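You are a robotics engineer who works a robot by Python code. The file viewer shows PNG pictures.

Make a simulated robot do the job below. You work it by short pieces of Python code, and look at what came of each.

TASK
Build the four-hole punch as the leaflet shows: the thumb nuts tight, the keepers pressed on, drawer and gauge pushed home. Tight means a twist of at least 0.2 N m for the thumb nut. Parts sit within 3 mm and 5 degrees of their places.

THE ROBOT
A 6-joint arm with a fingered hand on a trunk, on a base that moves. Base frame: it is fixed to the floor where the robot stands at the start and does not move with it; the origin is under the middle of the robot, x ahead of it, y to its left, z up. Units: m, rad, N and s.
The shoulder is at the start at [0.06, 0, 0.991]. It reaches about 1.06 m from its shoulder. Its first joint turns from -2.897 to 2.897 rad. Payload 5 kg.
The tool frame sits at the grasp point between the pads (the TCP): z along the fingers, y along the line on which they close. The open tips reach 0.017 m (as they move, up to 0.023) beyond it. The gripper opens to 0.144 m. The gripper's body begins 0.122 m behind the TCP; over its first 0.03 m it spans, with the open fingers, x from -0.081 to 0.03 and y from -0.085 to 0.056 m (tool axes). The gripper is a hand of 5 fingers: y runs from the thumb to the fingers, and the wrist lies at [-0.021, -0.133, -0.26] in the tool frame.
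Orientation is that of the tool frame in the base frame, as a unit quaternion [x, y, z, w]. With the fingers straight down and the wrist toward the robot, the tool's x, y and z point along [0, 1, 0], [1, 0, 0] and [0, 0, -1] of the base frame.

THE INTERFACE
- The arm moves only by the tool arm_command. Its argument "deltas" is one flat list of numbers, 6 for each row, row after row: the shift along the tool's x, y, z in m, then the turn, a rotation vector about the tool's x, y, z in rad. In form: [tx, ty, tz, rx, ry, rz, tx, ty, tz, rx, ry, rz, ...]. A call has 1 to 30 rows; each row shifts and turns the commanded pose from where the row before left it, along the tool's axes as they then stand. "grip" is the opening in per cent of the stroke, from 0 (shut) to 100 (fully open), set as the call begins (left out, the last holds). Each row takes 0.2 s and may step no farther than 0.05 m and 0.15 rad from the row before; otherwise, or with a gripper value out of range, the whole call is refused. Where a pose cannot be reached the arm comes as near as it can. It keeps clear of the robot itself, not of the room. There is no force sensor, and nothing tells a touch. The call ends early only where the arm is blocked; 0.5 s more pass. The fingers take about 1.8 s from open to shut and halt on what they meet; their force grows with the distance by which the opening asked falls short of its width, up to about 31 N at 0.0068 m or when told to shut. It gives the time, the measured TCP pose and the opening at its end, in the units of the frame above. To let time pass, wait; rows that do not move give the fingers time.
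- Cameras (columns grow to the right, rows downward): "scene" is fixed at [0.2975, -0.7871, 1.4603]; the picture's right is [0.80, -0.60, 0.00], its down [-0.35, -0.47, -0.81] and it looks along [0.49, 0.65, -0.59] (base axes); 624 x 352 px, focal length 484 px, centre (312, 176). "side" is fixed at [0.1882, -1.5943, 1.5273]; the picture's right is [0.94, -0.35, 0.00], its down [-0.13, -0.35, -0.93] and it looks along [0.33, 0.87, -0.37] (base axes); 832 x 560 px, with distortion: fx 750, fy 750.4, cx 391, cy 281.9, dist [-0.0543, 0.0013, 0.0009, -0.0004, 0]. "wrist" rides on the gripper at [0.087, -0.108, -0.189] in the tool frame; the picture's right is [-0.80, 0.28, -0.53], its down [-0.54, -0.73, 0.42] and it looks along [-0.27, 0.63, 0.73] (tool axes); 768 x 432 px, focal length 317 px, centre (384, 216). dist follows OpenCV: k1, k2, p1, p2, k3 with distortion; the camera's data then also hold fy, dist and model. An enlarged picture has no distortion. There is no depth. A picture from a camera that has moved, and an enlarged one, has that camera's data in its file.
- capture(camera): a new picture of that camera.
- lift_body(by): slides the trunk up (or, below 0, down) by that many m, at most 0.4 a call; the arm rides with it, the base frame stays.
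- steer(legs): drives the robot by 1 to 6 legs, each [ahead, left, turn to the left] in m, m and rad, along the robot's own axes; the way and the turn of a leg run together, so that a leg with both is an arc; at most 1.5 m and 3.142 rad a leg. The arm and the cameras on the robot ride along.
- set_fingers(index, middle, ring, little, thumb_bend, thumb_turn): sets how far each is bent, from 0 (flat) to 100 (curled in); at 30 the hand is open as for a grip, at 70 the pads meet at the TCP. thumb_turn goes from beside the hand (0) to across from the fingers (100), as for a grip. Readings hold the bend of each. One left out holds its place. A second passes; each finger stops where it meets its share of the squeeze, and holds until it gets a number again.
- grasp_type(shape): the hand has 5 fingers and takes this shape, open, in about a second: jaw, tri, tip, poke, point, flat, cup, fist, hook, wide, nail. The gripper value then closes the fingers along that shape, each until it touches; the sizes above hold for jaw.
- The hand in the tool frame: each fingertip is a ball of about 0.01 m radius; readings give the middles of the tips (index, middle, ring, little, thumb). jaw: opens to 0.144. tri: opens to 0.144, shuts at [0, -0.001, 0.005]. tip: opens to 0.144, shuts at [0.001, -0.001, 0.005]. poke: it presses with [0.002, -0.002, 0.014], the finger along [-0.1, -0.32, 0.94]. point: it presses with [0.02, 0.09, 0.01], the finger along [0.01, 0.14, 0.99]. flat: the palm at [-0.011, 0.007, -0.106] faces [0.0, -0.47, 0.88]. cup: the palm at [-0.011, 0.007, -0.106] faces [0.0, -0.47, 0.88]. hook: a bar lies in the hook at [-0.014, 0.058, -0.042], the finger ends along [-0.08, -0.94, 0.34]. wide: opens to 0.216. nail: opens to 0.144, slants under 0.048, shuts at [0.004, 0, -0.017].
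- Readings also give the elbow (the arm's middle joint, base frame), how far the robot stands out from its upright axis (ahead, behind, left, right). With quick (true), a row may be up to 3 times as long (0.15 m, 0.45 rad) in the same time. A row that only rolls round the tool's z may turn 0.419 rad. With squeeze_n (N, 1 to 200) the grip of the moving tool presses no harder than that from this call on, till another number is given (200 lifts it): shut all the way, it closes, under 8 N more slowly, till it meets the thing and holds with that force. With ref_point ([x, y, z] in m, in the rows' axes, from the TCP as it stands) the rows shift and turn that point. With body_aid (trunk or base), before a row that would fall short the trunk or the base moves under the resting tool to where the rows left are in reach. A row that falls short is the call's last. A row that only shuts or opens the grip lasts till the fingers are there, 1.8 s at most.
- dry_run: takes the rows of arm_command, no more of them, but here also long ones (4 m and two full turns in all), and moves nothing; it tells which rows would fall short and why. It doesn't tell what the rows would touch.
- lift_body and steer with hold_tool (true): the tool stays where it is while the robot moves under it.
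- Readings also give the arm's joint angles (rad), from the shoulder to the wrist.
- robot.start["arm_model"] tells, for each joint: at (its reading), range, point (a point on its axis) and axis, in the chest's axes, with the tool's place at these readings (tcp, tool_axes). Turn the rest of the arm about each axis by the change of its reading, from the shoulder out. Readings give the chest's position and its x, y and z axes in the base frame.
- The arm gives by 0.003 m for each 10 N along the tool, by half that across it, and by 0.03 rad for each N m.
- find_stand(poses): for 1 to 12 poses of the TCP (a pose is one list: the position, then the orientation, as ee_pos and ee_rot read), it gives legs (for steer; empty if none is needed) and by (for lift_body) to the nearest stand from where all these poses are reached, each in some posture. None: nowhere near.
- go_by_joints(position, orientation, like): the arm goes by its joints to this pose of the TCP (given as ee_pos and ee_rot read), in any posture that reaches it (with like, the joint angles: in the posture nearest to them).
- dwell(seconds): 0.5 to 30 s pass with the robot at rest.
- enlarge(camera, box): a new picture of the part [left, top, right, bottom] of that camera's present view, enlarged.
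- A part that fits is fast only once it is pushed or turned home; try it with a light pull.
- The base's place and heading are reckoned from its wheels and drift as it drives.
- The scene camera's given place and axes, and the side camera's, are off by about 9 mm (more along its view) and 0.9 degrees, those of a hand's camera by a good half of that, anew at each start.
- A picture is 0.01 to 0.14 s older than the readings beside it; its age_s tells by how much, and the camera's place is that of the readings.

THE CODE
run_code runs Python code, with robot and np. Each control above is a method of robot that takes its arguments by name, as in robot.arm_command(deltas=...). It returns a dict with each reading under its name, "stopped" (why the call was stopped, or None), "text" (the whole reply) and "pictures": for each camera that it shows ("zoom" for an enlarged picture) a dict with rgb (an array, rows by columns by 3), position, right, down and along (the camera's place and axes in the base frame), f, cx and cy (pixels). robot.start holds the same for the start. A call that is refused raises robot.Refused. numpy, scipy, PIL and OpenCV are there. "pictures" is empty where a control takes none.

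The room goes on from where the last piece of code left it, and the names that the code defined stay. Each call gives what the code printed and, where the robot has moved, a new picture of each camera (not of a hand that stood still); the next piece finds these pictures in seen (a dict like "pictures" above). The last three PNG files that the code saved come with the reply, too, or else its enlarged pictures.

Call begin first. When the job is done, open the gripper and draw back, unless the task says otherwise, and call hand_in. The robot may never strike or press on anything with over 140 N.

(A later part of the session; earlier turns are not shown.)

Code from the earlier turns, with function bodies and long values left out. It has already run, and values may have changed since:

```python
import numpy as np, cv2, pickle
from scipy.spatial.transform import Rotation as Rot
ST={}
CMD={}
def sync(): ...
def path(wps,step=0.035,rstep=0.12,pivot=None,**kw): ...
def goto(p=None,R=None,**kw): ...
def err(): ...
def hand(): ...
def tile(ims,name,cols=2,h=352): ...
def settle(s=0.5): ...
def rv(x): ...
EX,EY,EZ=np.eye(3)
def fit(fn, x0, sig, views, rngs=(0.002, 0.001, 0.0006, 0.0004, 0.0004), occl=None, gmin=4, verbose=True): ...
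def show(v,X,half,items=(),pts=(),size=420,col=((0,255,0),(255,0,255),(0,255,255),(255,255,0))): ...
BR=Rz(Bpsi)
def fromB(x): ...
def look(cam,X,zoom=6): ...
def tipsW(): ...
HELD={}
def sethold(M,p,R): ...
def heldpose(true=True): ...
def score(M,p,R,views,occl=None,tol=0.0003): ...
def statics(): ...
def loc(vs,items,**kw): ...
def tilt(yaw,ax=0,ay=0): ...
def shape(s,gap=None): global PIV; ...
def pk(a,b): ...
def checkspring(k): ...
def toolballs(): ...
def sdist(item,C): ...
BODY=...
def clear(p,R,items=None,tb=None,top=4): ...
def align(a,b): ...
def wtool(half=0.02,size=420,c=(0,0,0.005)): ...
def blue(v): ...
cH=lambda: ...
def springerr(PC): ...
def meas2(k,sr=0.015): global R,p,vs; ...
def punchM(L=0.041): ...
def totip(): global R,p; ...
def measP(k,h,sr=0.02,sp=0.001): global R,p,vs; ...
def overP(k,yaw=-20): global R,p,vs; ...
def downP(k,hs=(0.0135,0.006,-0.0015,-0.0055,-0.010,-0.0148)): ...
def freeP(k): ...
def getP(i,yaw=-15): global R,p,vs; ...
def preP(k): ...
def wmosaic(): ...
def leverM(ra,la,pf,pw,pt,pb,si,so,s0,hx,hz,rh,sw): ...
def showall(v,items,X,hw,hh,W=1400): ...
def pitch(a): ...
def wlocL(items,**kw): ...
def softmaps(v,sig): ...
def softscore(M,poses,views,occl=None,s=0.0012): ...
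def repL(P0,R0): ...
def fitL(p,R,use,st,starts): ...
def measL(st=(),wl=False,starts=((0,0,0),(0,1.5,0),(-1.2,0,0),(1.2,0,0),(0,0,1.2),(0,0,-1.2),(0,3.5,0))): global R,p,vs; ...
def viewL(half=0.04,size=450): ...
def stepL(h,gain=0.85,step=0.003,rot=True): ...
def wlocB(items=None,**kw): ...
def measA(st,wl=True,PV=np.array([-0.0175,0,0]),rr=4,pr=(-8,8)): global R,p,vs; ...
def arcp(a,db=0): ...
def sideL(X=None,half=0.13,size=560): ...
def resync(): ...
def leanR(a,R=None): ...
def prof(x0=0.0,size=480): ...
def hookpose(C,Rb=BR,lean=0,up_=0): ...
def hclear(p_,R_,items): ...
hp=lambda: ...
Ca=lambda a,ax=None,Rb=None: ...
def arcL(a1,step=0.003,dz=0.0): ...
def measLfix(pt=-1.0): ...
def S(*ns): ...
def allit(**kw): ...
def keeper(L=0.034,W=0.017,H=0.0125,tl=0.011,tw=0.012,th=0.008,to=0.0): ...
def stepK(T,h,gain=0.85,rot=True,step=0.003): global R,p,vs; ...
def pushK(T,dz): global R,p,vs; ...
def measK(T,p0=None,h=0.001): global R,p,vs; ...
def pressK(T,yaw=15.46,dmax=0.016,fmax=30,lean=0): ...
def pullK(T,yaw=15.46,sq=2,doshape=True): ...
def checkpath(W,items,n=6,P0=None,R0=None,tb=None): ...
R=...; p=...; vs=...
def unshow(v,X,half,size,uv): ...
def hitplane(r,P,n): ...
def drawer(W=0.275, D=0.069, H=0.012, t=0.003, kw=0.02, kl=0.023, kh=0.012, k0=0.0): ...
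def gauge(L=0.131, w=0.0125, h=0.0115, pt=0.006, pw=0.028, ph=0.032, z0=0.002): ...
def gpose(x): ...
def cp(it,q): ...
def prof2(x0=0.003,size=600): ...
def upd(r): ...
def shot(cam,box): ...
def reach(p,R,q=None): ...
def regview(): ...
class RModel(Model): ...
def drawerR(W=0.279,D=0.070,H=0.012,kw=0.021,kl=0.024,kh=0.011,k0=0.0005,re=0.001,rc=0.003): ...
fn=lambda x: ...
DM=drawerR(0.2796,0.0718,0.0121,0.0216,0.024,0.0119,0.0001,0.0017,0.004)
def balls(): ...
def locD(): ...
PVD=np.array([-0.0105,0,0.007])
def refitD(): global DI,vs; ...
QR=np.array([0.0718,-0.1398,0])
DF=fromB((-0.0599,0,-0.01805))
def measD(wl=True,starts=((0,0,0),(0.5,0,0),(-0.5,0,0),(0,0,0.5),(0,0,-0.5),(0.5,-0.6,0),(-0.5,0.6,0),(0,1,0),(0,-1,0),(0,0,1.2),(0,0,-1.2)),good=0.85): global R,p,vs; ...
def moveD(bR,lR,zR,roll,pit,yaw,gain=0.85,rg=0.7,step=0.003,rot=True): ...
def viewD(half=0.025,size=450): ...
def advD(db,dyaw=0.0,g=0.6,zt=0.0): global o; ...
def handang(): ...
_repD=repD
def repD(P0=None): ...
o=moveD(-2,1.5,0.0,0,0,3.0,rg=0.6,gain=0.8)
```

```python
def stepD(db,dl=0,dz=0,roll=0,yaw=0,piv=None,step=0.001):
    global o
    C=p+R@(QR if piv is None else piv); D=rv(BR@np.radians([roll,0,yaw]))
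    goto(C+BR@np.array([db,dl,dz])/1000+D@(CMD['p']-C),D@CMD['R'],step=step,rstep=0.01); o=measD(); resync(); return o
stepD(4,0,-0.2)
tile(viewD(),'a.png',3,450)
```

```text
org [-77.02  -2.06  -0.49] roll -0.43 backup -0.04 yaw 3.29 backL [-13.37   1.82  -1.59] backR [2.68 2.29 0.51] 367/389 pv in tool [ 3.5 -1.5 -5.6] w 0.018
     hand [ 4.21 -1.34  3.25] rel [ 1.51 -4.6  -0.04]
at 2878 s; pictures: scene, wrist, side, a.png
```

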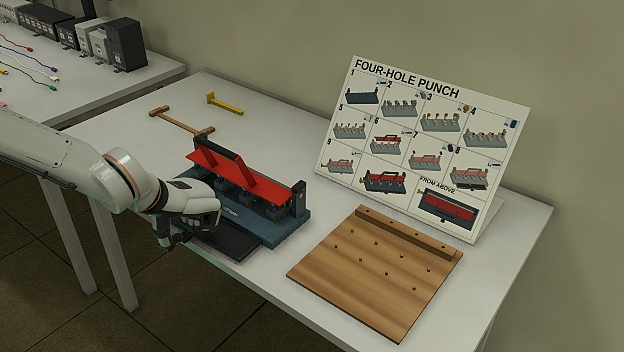

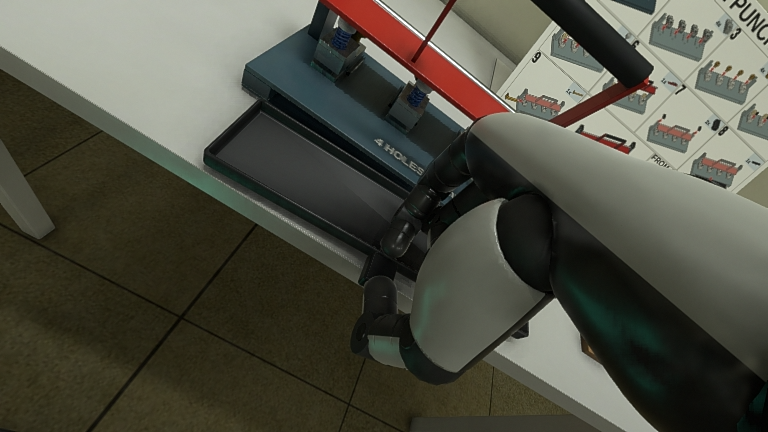

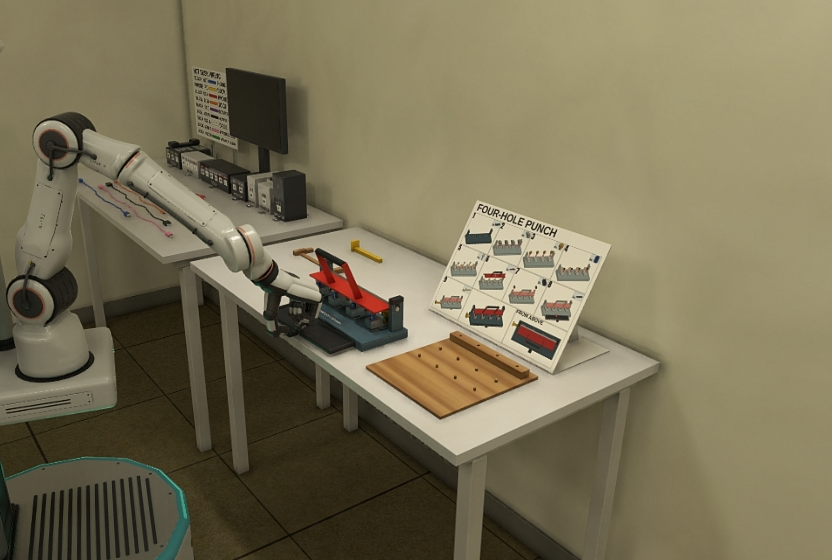

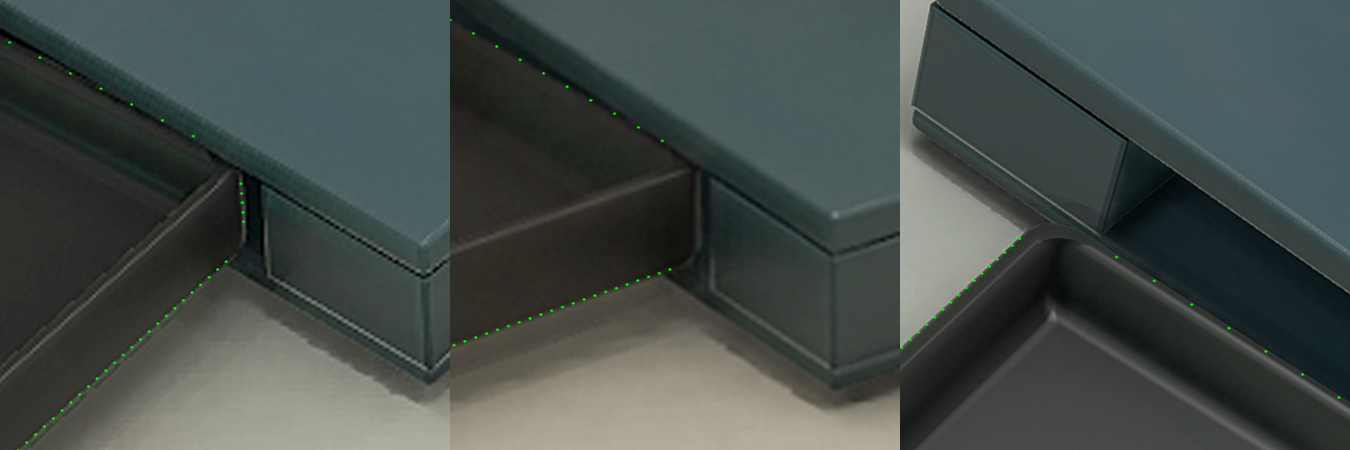

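```python
stepD(4,-0.8,0,roll=0.35)
if abs(o[1][2]-3.3)<0.6: stepD(4,-(o[2][0][1]-139.8)*0.8+0.2,0,roll=-np.degrees(o[2][0][2]/280)*0.6)
tile(viewD(),'a.png',3,450)
```

```text
org [-73.57  -3.12  -0.61] roll -0.77 backup -0.42 yaw 3.49 backL [-10.43   0.98  -3.02] backR [6.61 1.53 0.75] 330/357 pv in tool [ 3.3 -1.5 -5.1] w 0.0179
     hand [ 4.61 -0.99  3.22] rel [ 1.55 -5.35 -0.26]
org [-69.46  -2.19   0.35] roll -0.74 backup -0.75 yaw 5.50 backL [-11.42   4.03  -2.39] backR [15.42  5.34  1.22] 249/324 pv in tool [ 4.1 -1.4 -4.4] w 0.0169
     hand [ 4.93 -1.31  3.24] rel [ 2.28 -5.62 -2.24]
at 2881 s; pictures: scene, wrist, side, a.png
```

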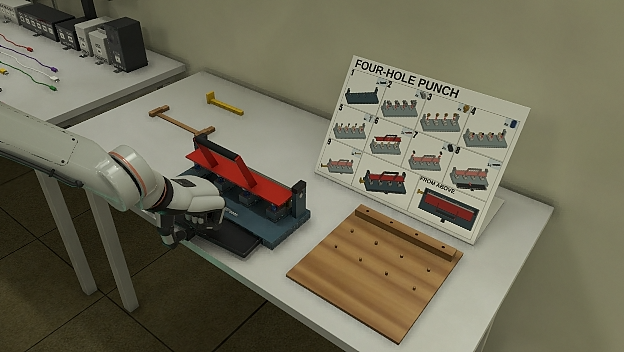

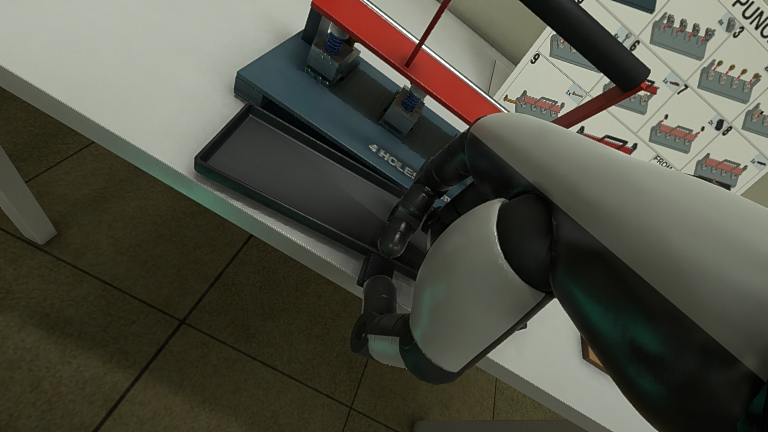

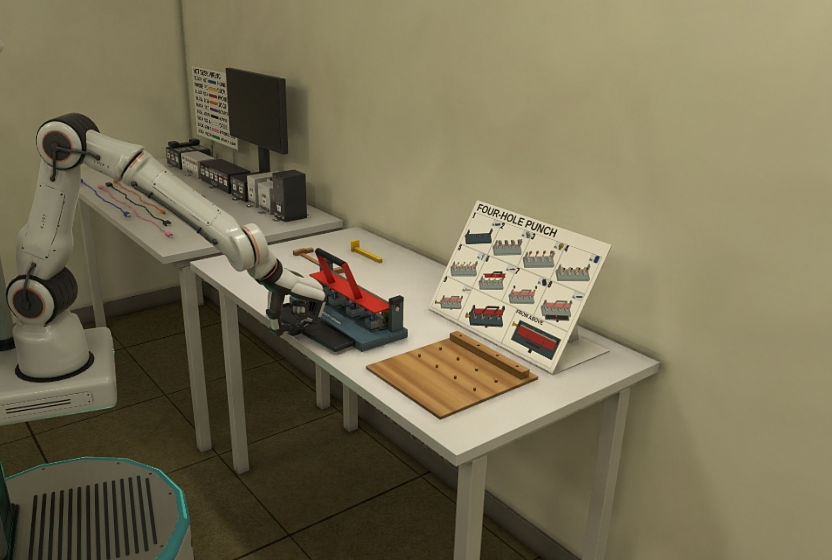

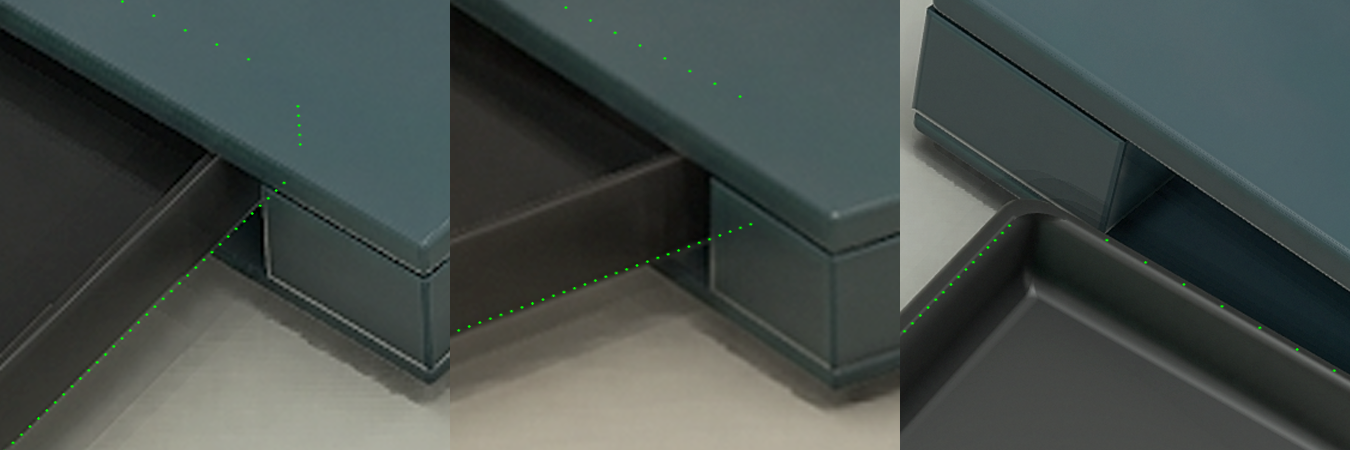

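```python
STS=[(r_,a,y) for y in (0,-1,-2) for r_ in (0,0.5,1.0,-0.5) for a in (0,)]
goto(CMD['p']+BR@np.array([-0.003,0,0]),step=0.001); o=measD(starts=STS,good=0.88); resync(); hand()
X=p+R@np.array([-0.01,0,0.008]); 
v=look('wrist',p+R@np.array([0.03,0.135,0.006]),5); v['d']=vs[-1].get('d')
tile(viewD()+[show(look(c,X,6),X,0.03,[(DM,p,R)],size=450) for c in ('scene','side')]+[show(v,p+R@np.array([0.03,0.135,0.006]),0.05,[(DM,p,R)],size=450)],'a.png',3,450)
```

```text
org [-73.04  -1.51  -0.17] roll -0.34 backup 0.08 yaw 4.06 backL [-11.32   3.22  -0.91] backR [8.49 3.93 0.76] 323/347 pv in tool [ 4.9 -1.9 -4.3] w 0.017
     hand [ 4.95 -1.28  3.25] rel [ 1.38 -5.24 -0.82]
w 0.017 bend [73.0, 100.0, 100.0, 100.0, 49.0, 100.0] idx [0.0054, 0.0181, -0.0156] mid [-0.0122, -0.0028, -0.0843] th [0.0035, -0.0222, -0.0185]
at 2883 s; pictures: scene, wrist, side, a.png
```

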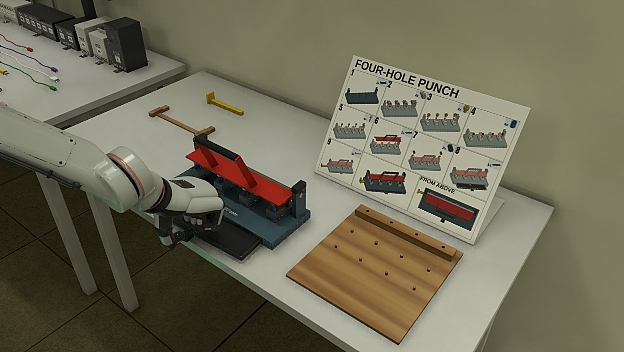

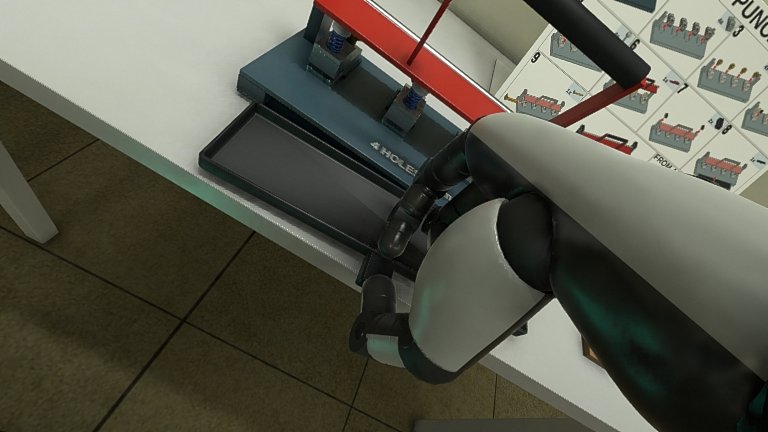

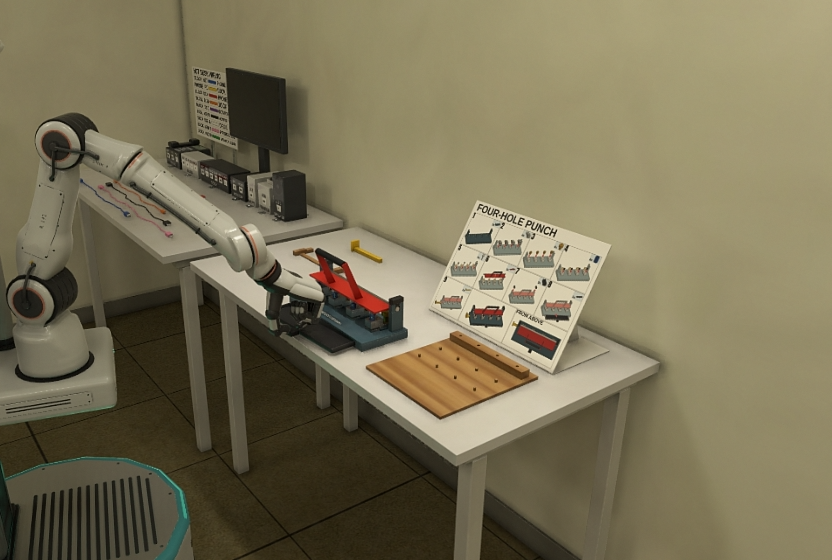

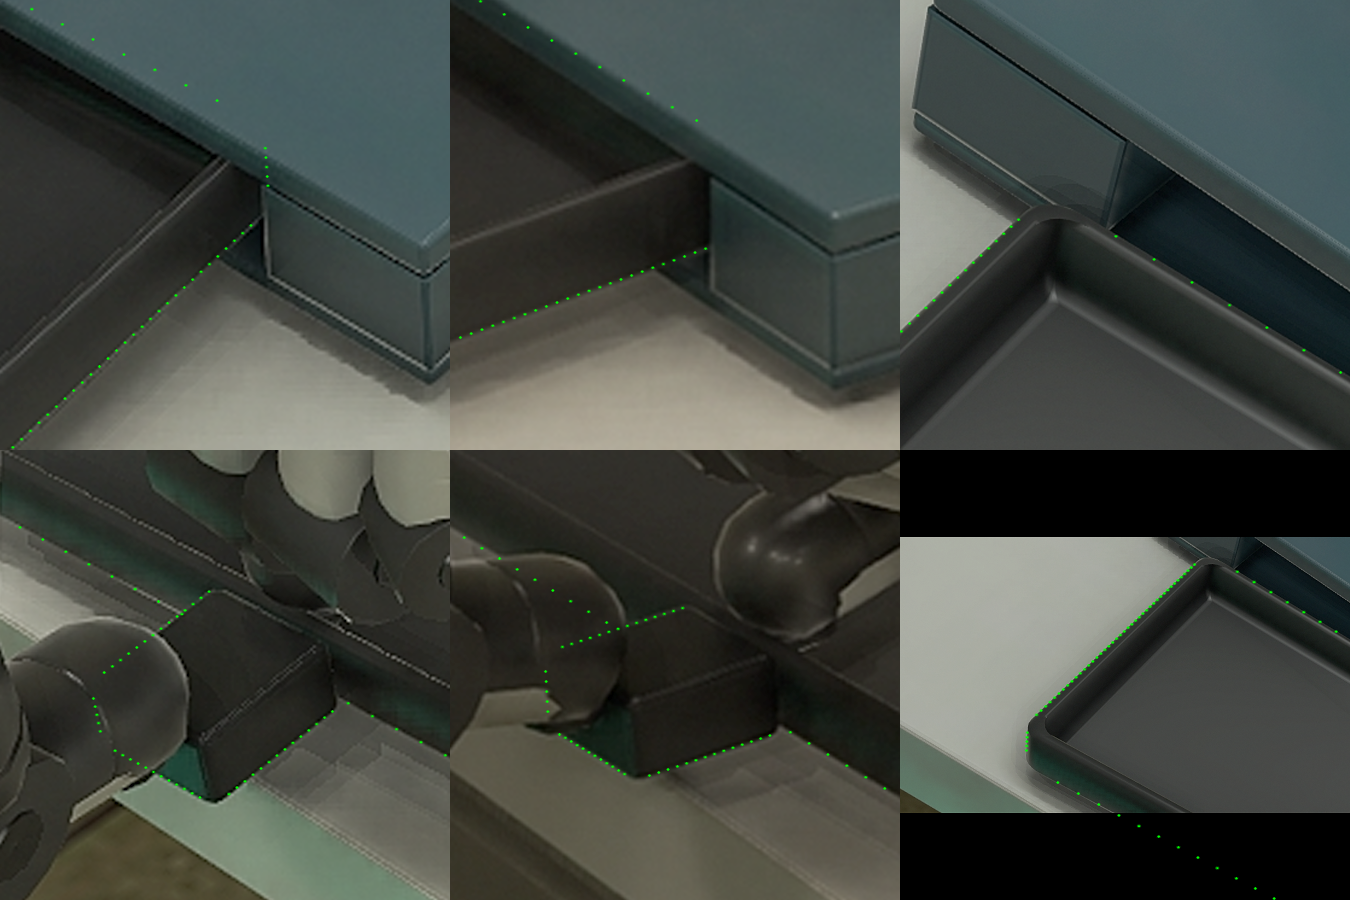

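```python
def stepD(db,dl=0,dz=0,roll=0,yaw=0,piv=None,step=0.001):
    global o
    C=p+R@(QR if piv is None else piv); D=rv(BR@np.radians([roll,0,yaw]))
    goto(C+BR@np.array([db,dl,dz])/1000+D@(CMD['p']-C),D@CMD['R'],step=step,rstep=0.006); o=measD(starts=STS2,good=0.88); resync(); return o
STS2=[(r_,0,y) for y in (0,0.7,-0.7,1.5,-1.5) for r_ in (0,0.45,-0.45)]
stepD(-1,-2.8,0.3,roll=0.25)
tile(viewD(),'a.png',3,450)
```

```text
org [-73.6   -4.48   0.32] roll -0.16 backup 0.10 yaw 4.01 backL [-11.75   0.19   0.07] backR [7.8  0.88 0.83] 324/350 pv in tool [ 5.  -2.  -4.3] w 0.017
     hand [ 5.01 -1.25  3.29] rel [ 1.33 -5.11 -0.73]
at 2884 s; pictures: scene, wrist, side, a.png
```

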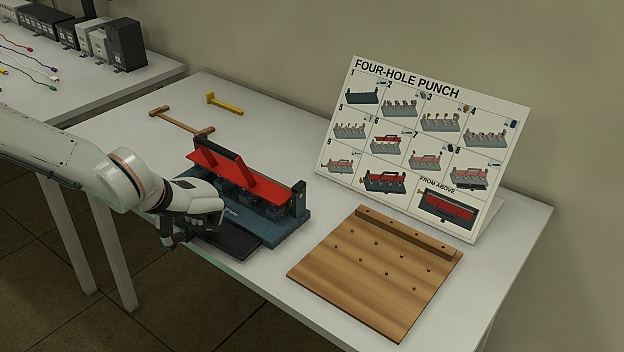

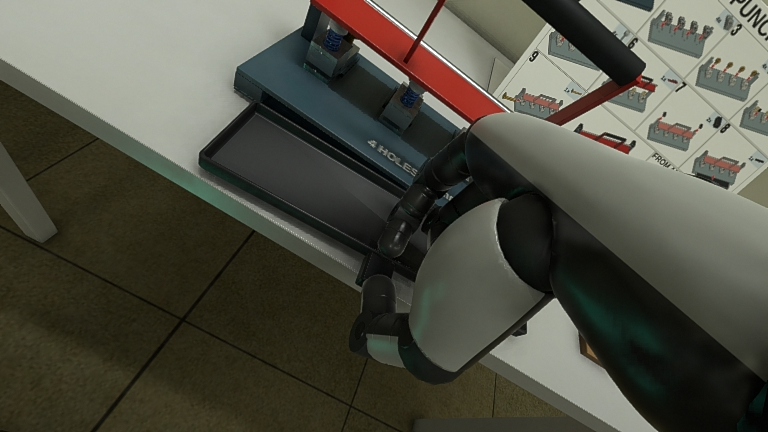

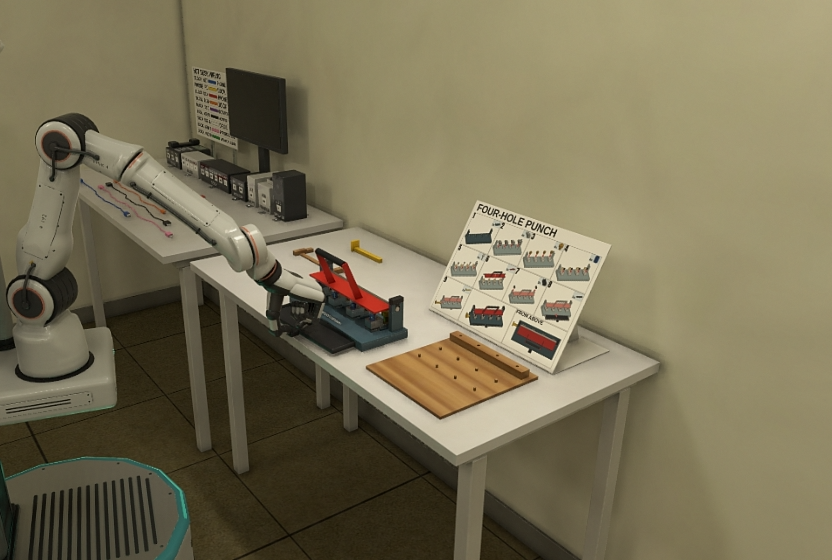

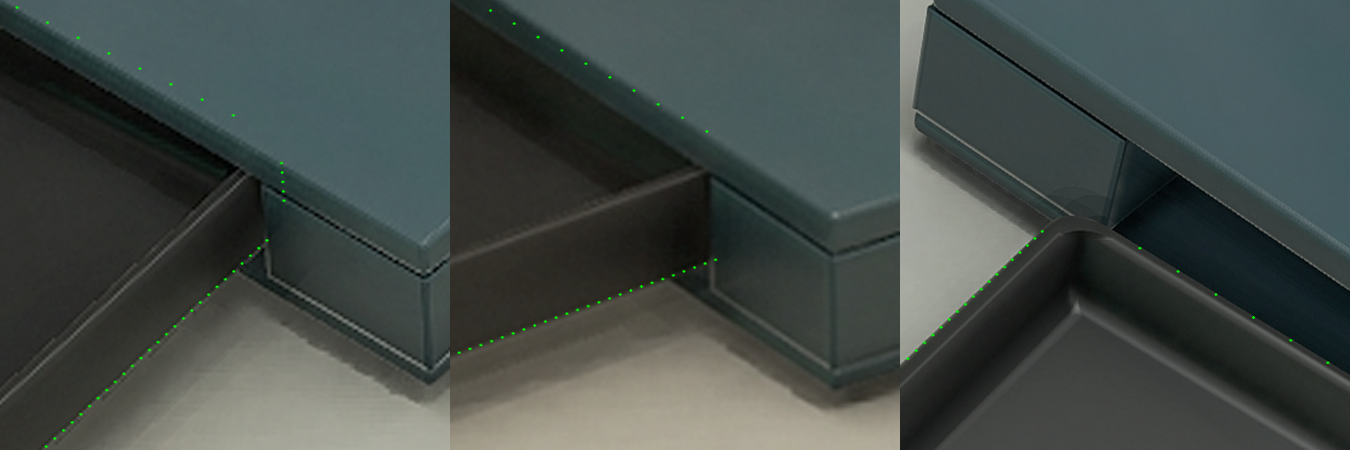

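```python
stepD(0,-0.4,0.1,yaw=-1.1)
if abs(o[1][2]-2.9)<0.5: stepD(0,-(o[2][0][1]-139.8)*0.8-0.2,(0.4-o[2][0][2])*0.3,yaw=-0.9)
tile(viewD(),'a.png',3,450)
```

```text
org [-71.5   -3.24   0.9 ] roll -0.01 backup -0.18 yaw 2.92 backL [-6.92  0.23  0.66] backR [7.33 0.6  0.7 ] 327/343 pv in tool [ 4.9 -1.8 -4.3] w 0.017
     hand [ 5.03 -1.1   2.18] rel [ 1.41 -5.   -0.73]
org [-68.86  -2.2   -0.37] roll -0.25 backup 0.46 yaw 1.01 backL [ 0.46 -0.95 -0.4 ] backR [ 5.39 -0.91  0.83] 306/317 pv in tool [ 5.  -1.7 -2.8] w 0.0139
     hand [ 5.35 -1.42  1.25] rel [ 1.01 -5.58  0.22]
at 2887 s; pictures: scene, wrist, side, a.png
```

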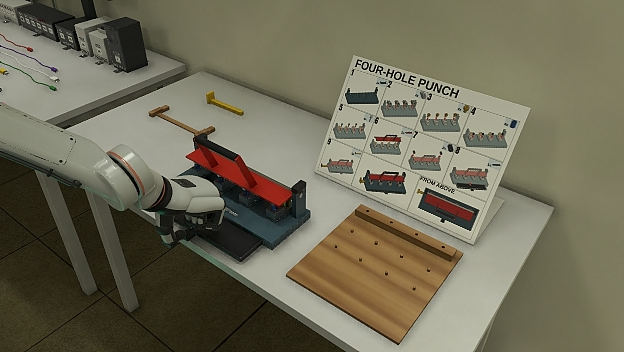

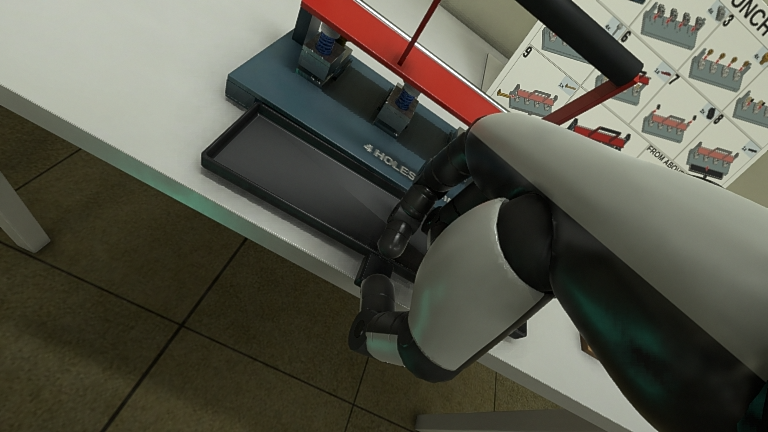

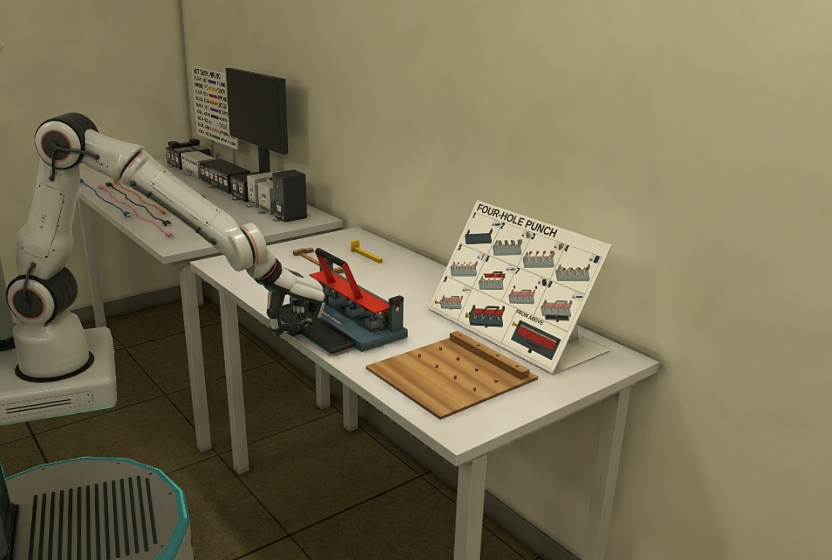

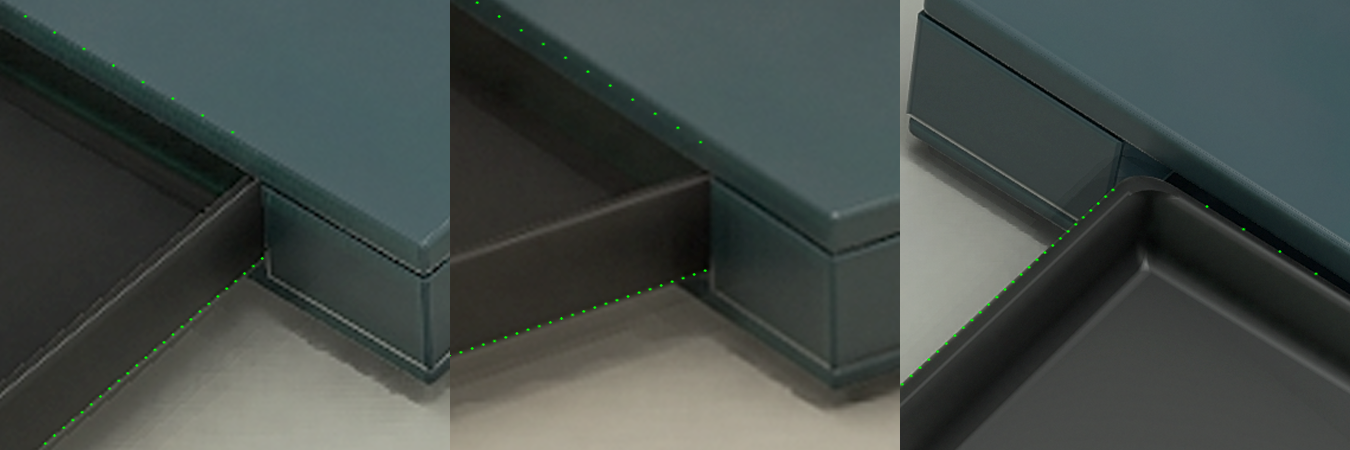

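```python
stepD(4,0.6,-0.4); hand()
if min(o[2][0][0],o[2][1][0])>2.5: stepD(4,-(o[2][0][1]-139.8)*0.6,-0.0); hand()
X=p+R@np.array([-0.01,0,0.008]); 
tile(viewD()+[show(look(c,X,6),X,0.04,[(DM,p,R)],size=450) for c in ('scene','side')],'a.png',3,450)
```

```text
org [-64.61  -1.55  -0.65] roll -0.17 backup 0.27 yaw 0.72 backL [ 5.42 -0.66 -0.72] backR [ 8.94 -0.64  0.1 ] 294/305 pv in tool [ 5.  -1.6 -2.8] w 0.0138
     hand [ 5.39 -1.43  1.21] rel [ 1.19 -5.55  0.47]
w 0.0138 bend [73.0, 100.0, 100.0, 100.0, 50.0, 100.0] idx [0.0045, 0.0176, -0.0145] mid [-0.0122, -0.0028, -0.0843] th [0.0047, -0.0209, -0.0173]
org [-60.82  -1.09  -1.45] roll -0.02 backup 0.71 yaw 0.72 backL [ 9.22 -0.21 -0.61] backR [12.73 -0.18 -0.51] 287/297 pv in tool [ 5.  -1.7 -2.7] w 0.0134
     hand [ 5.4  -1.46  1.2 ] rel [ 0.79 -5.41  0.45]
w 0.0134 bend [73.0, 100.0, 100.0, 100.0, 50.0, 100.0] idx [0.0045, 0.0176, -0.0145] mid [-0.0122, -0.0028, -0.0843] th [0.0047, -0.0209, -0.0173]
at 2891 s; pictures: scene, wrist, side, a.png
```

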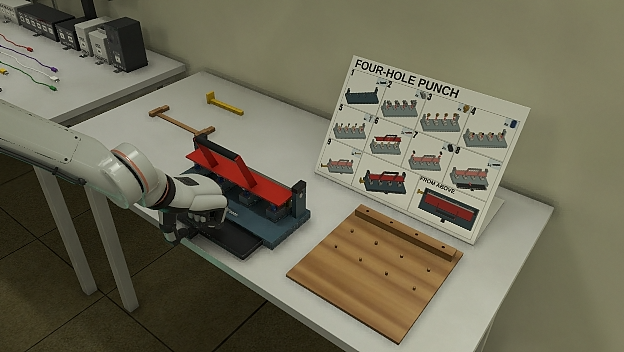

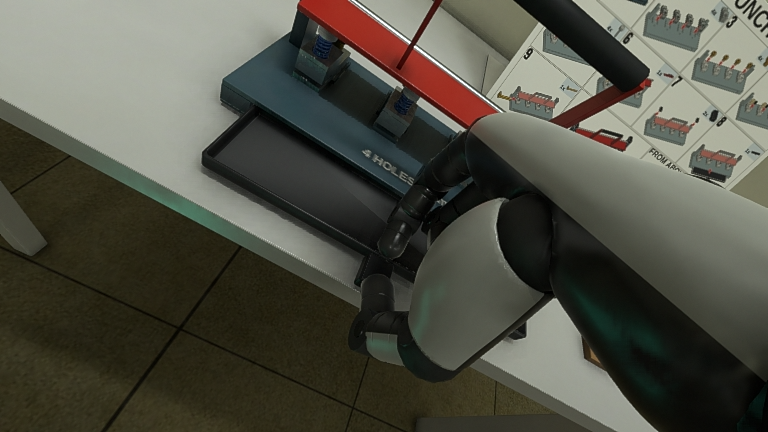

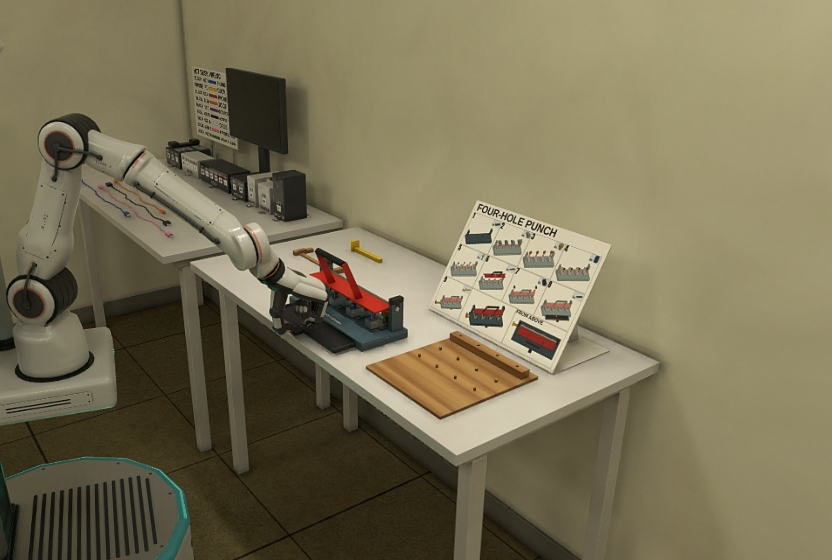

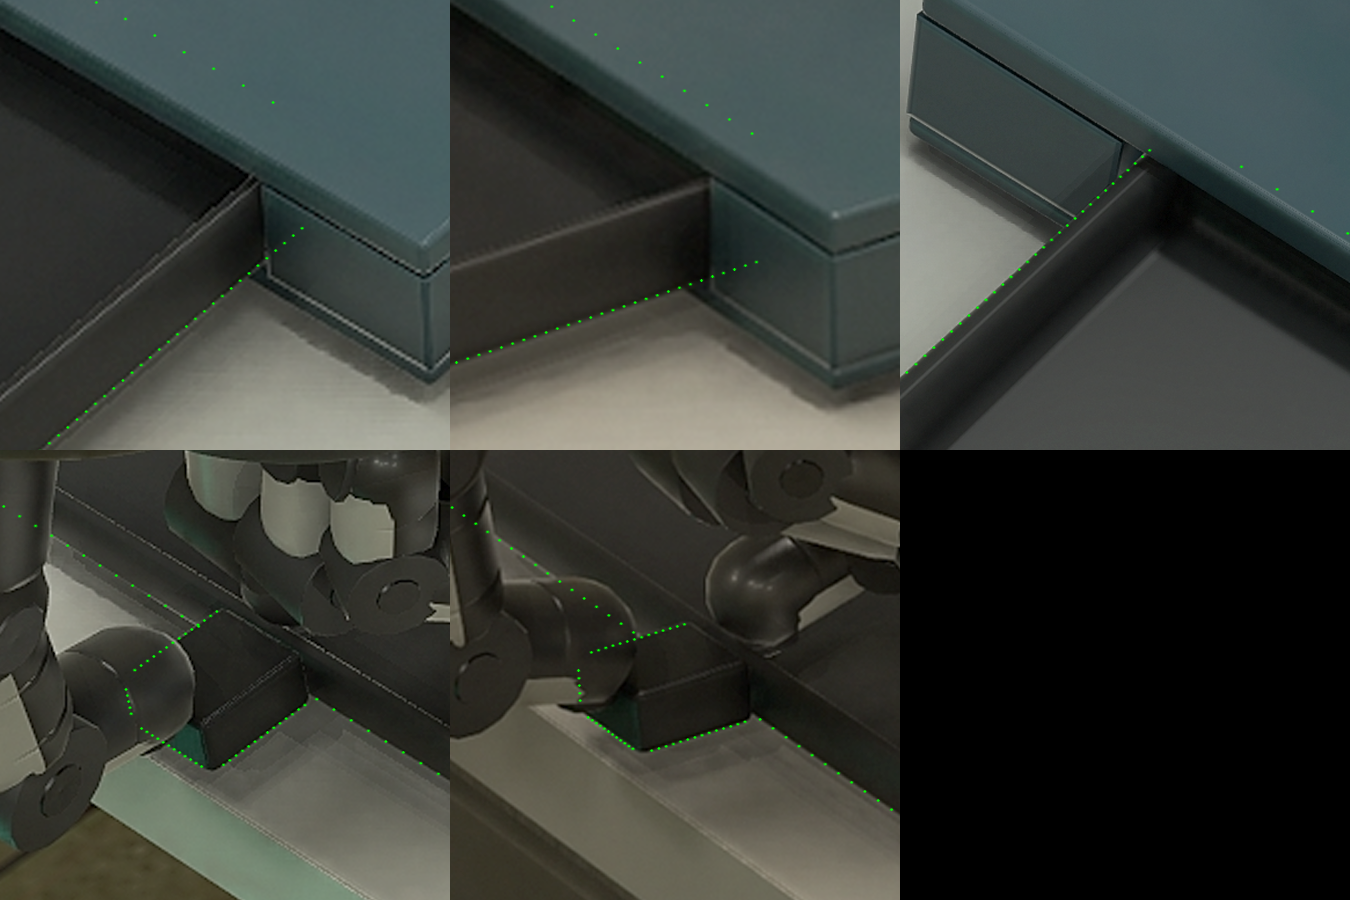

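```python
QM=np.array([0.0718,0,0])
stepD(7,0.1,0.8,yaw=-0.5,piv=QM,step=0.0015); hand()
if ST['r']['gripper_width']>0.011 and o[0][0]>-56: stepD(7,-o[0][1]*0.5,-o[0][2]*0.6,piv=QM,step=0.0015); hand()
X=p+R@np.array([0.01,0,0.012]); 
tile([show(look(c,X,6),X,0.06,[(DM,p,R)],size=600) for c in ('scene','side')],'a.png',2,600)
```

```text
org [-54.14  -0.56  -1.11] roll -0.03 backup 0.48 yaw 0.41 backL [16.66 -0.06 -0.59] backR [18.65 -0.05 -0.43] 275/285 pv in tool [ 5.  -1.7 -2.3] w 0.0135
     hand [ 5.4  -1.42  0.71] rel [ 0.97 -5.43  0.28]
w 0.0135 bend [73.0, 100.0, 100.0, 100.0, 50.0, 100.0] idx [0.0048, 0.0159, -0.015] mid [-0.0122, -0.0028, -0.0843] th [0.0047, -0.0209, -0.0173]
org [-46.2   -1.58  -0.49] roll 0.25 backup 1.02 yaw 0.81 backL [23.61 -0.59  1.4 ] backR [27.56 -0.56  0.17] 140/256 pv in tool [ 4.1 -1.3 -2.2] w 0.0
     hand [ 5.41 -1.42  0.71] rel [ 0.45 -5.14 -0.14]
w 0.0 bend [75.0, 93.0, 95.0, 96.0, 57.0, 100.0] idx [0.0053, 0.0075, -0.0148] mid [-0.0132, -0.0059, -0.0682] th [0.0029, -0.0104, -0.0172]
at 2895 s; pictures: scene, wrist, side, a.png
```

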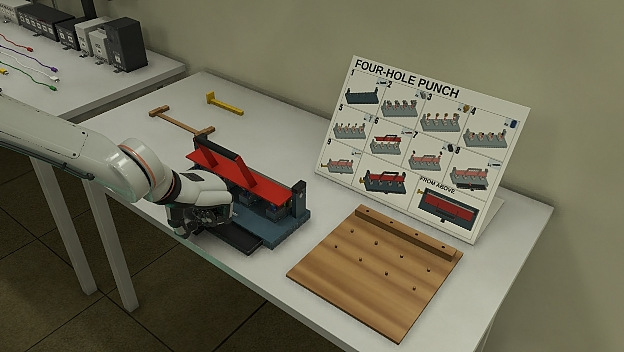

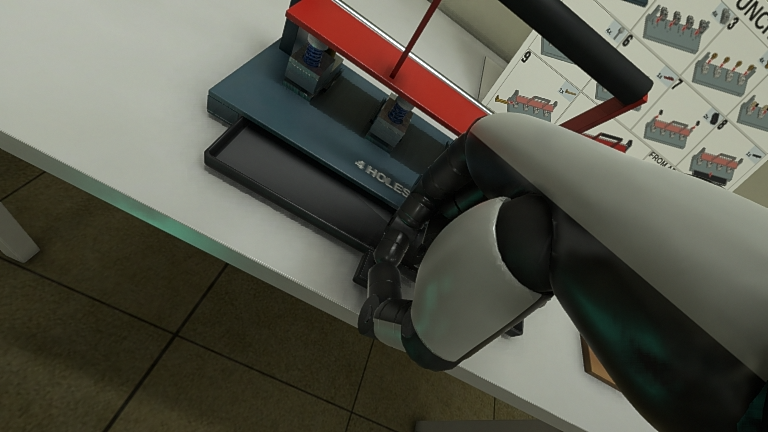

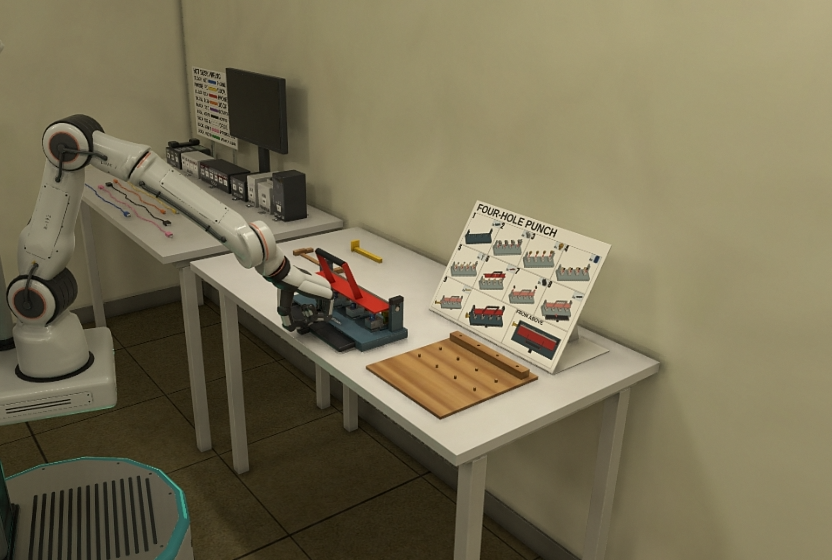

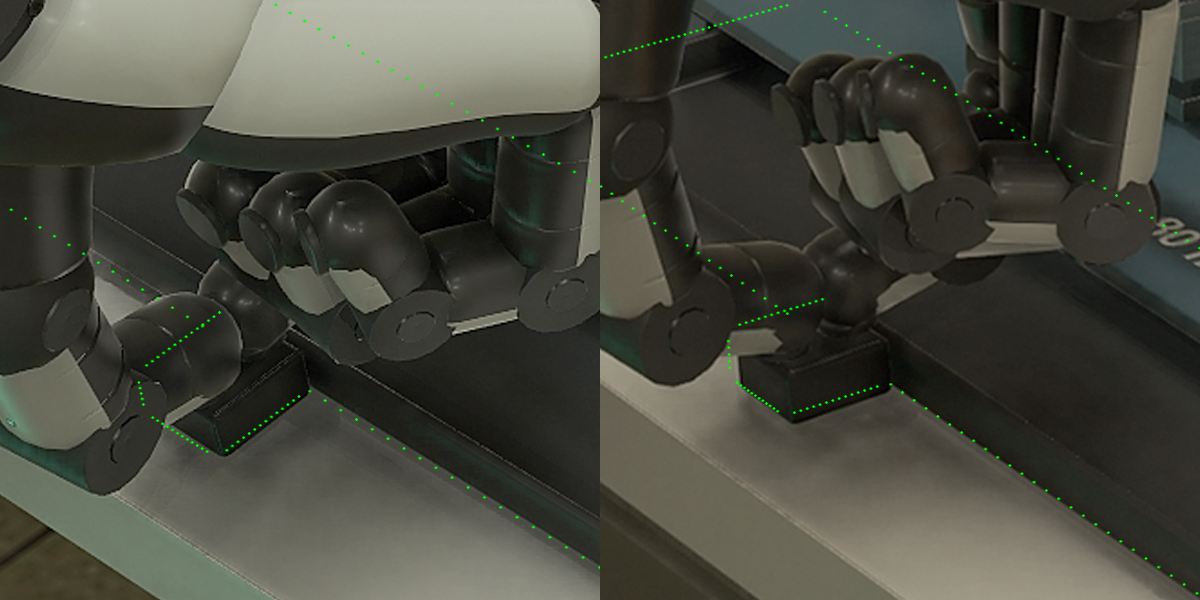

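```python
sync(); p0_=p.copy()
path([(CMD['p']+BR@np.array([0,0,0.012]),None),(CMD['p']+BR@np.array([-0.04,0.0,0.05]),tilt(15.46))],step=0.01); settle()
def freeD(org,pits=(0,1,2,3,4),dbs=(0,),wr=True):
    global vs,p,R
    settle(); st=statics(); P=DF+BR[:,0]*org/1000
    fx=[look('scene',P+BR@np.array([0.01,y,0.006]),6) for y in (-0.085,0.06)]+[look('side',P+BR@np.array([0.01,0,0.006]),6)]
    for v in fx: v['balls']=v['balls']+[(ST['p']+ST['R']@np.array(c),r*1.3) for c,r in BODY]
    w=[]
    if wr:
        w=[look('wrist',P+BR@np.array(q),3) for q in ((-0.01,0.02,0.006),(0.015,0.12,0.006))]
        ex=[shot('wrist',[200,0,456,144])]; ex[0]['balls']=balls(); loc(w+ex,st,occl=[(DM,P,BR)],verbose=False)
    use=fx+w; best=None
    ps_=[]
    for db in dbs:
        for a in pits:
            R1=BR@rv(np.radians([0,-a,0])); lip=DF+BR@np.array([0,0,-0.0006]); ps_.append((lip+R1@np.array([(org+db)/1000,0,0]),R1))
    sc=softscore(DM,ps_,use,st,s=0.001)
    for i in np.argsort(-np.array(sc))[:3]:
        P1,R1=ps_[i]; fn=lambda x:(DM,P1+x[:3],rv(x[3:])@R1)
        x=fit(fn,np.zeros(6),np.r_[[0.001]*3,[0.004,0.01,0.004]],use,rngs=(0.0015,0.001,0.0007,0.0005),occl=st,verbose=False); s=score(*fn(x),use,st)
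        if best is None or s[0]/s[1]>best[0][0]/best[0][1]: best=(s,fn(x)[1:])
    ST['score']=best[0]; p,R=best[1]; vs=use
    if not wr: ST.update(tp=ST['p'].copy(),tR=ST['R'].copy())
    sethold(DM,p,R); return _repD()
o=freeD(-47,dbs=np.arange(-8,8.1,1)); resync()
X=p+R@np.array([0.01,0,0.006]); 
tile([show(look(c,X,4),X,0.16,[(DM,p,R)],size=700) for c in ('scene','side')],'a.png',2,700)
```

```text
org [-43.18  -0.19  -3.07] roll 0.05 backup 3.32 yaw 0.12 backL [28.21 -0.05  1.2 ] backR [28.78 -0.05  0.97] 411/424 pv in tool [ 4.4 41.3 50.5] w 0.0
at 2898 s; pictures: scene, wrist, side, a.png
```

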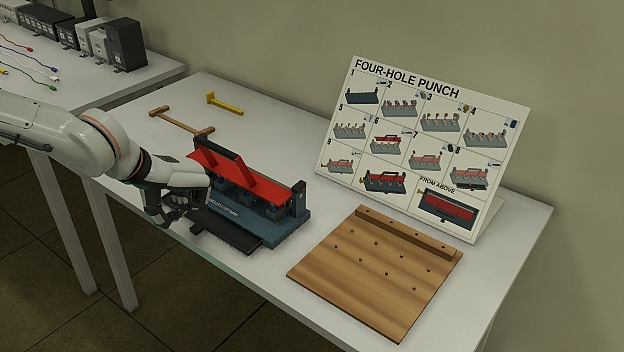

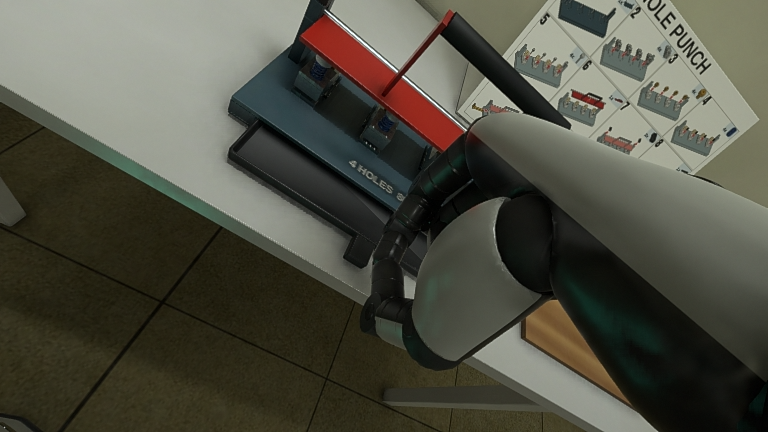

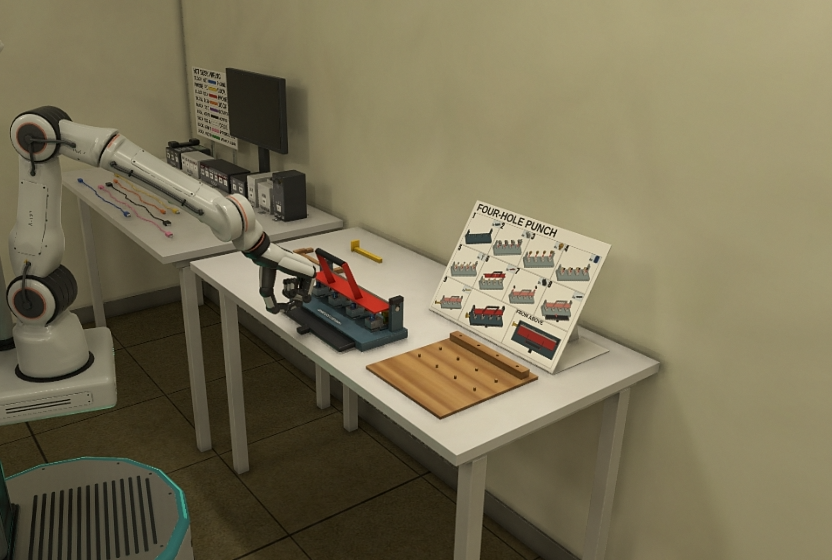

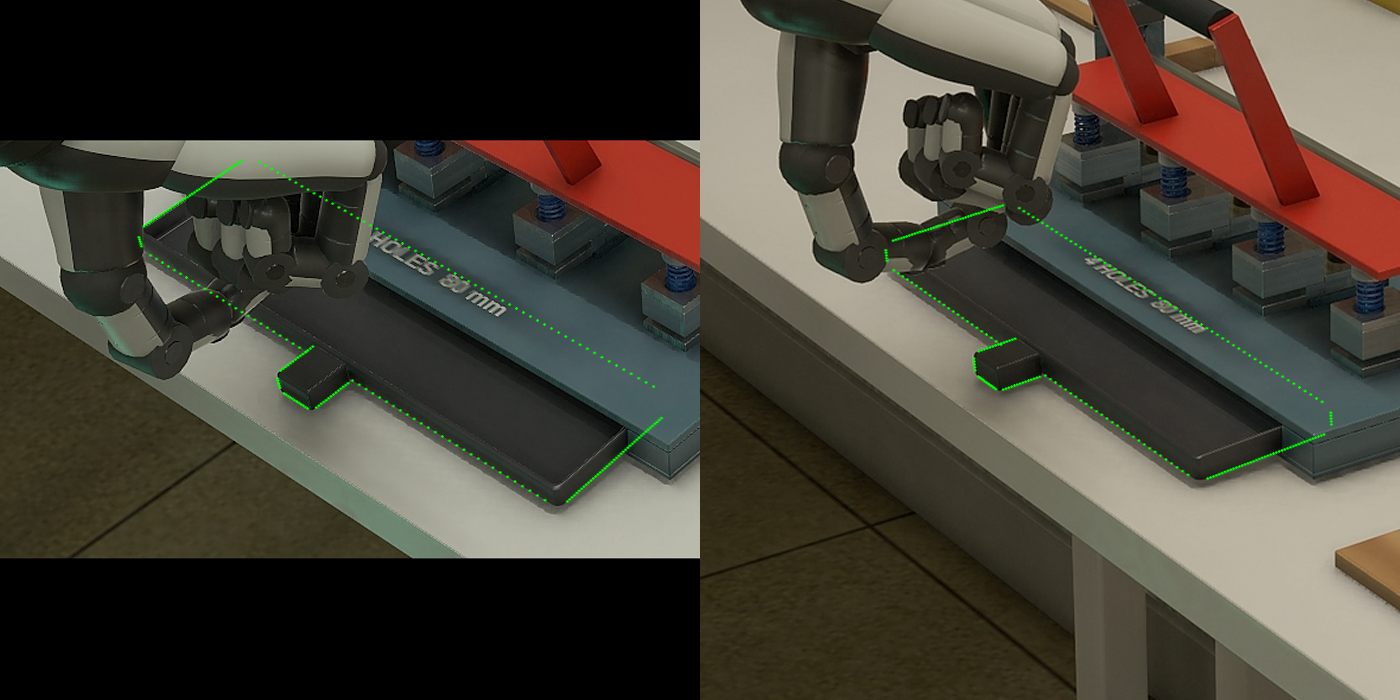

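```python
DP=(DM,p.copy(),R.copy())
W=[(fromB((-0.20,0.0,0.075)),tilt(15.46))]; checkpath(W,allit()); path(W); shape('point'); settle(); hand(); print(ST['r']['fingertips'])
tipP=np.array(ST['r']['fingertips'][0])
Rp=leanR(-12)
P=fromB((-0.15,0,0.03))-Rp@tipP
for b_ in (-0.15,-0.09):
    q,e,s=reach(fromB((b_,0,-0.011))-Rp@tipP,Rp); print(np.round(q,2),e,s)
goto(P,Rp); settle()
X=tipsW()[0]; 
tile([show(look(c,X,6),X,0.04,[],pts=[X+BR@np.array(d) for d in ((0,0,0),(0.01,0,0),(0,0,-0.01),(0.012,0,0.006),(0.012,0,-0.006))],size=600) for c in ('scene','side')],'a.png',2,600)
```

```text
(60.6, 'lever', (10, 47, -95)) err 0.0000 [ 0.48 -0.08  0.    2.09  0.42  0.87 -1.38]
w 0.0 bend [28.0, 100.0, 100.0, 100.0, 99.0, 86.0] idx [0.0202, 0.0882, -0.0002] mid [-0.0139, -0.01, -0.0809] th [0.0256, 0.044, -0.0395]
[[0.0202, 0.0882, -0.0002], [-0.0139, -0.01, -0.0809], [-0.0352, -0.0143, -0.0885], [-0.053, -0.0136, -0.0951], [0.0256, 0.044, -0.0395]]
[ 0.69  0.02  0.    2.37  1.15  0.8  -2.25] 2.4921041250383617e-07 0.08301494921494441
[ 0.57  0.11  0.    2.25  1.22  0.7  -2.17] 3.9391782402880485e-07 0.07273197006903903
at 2902 s; pictures: scene, wrist, side, a.png
```

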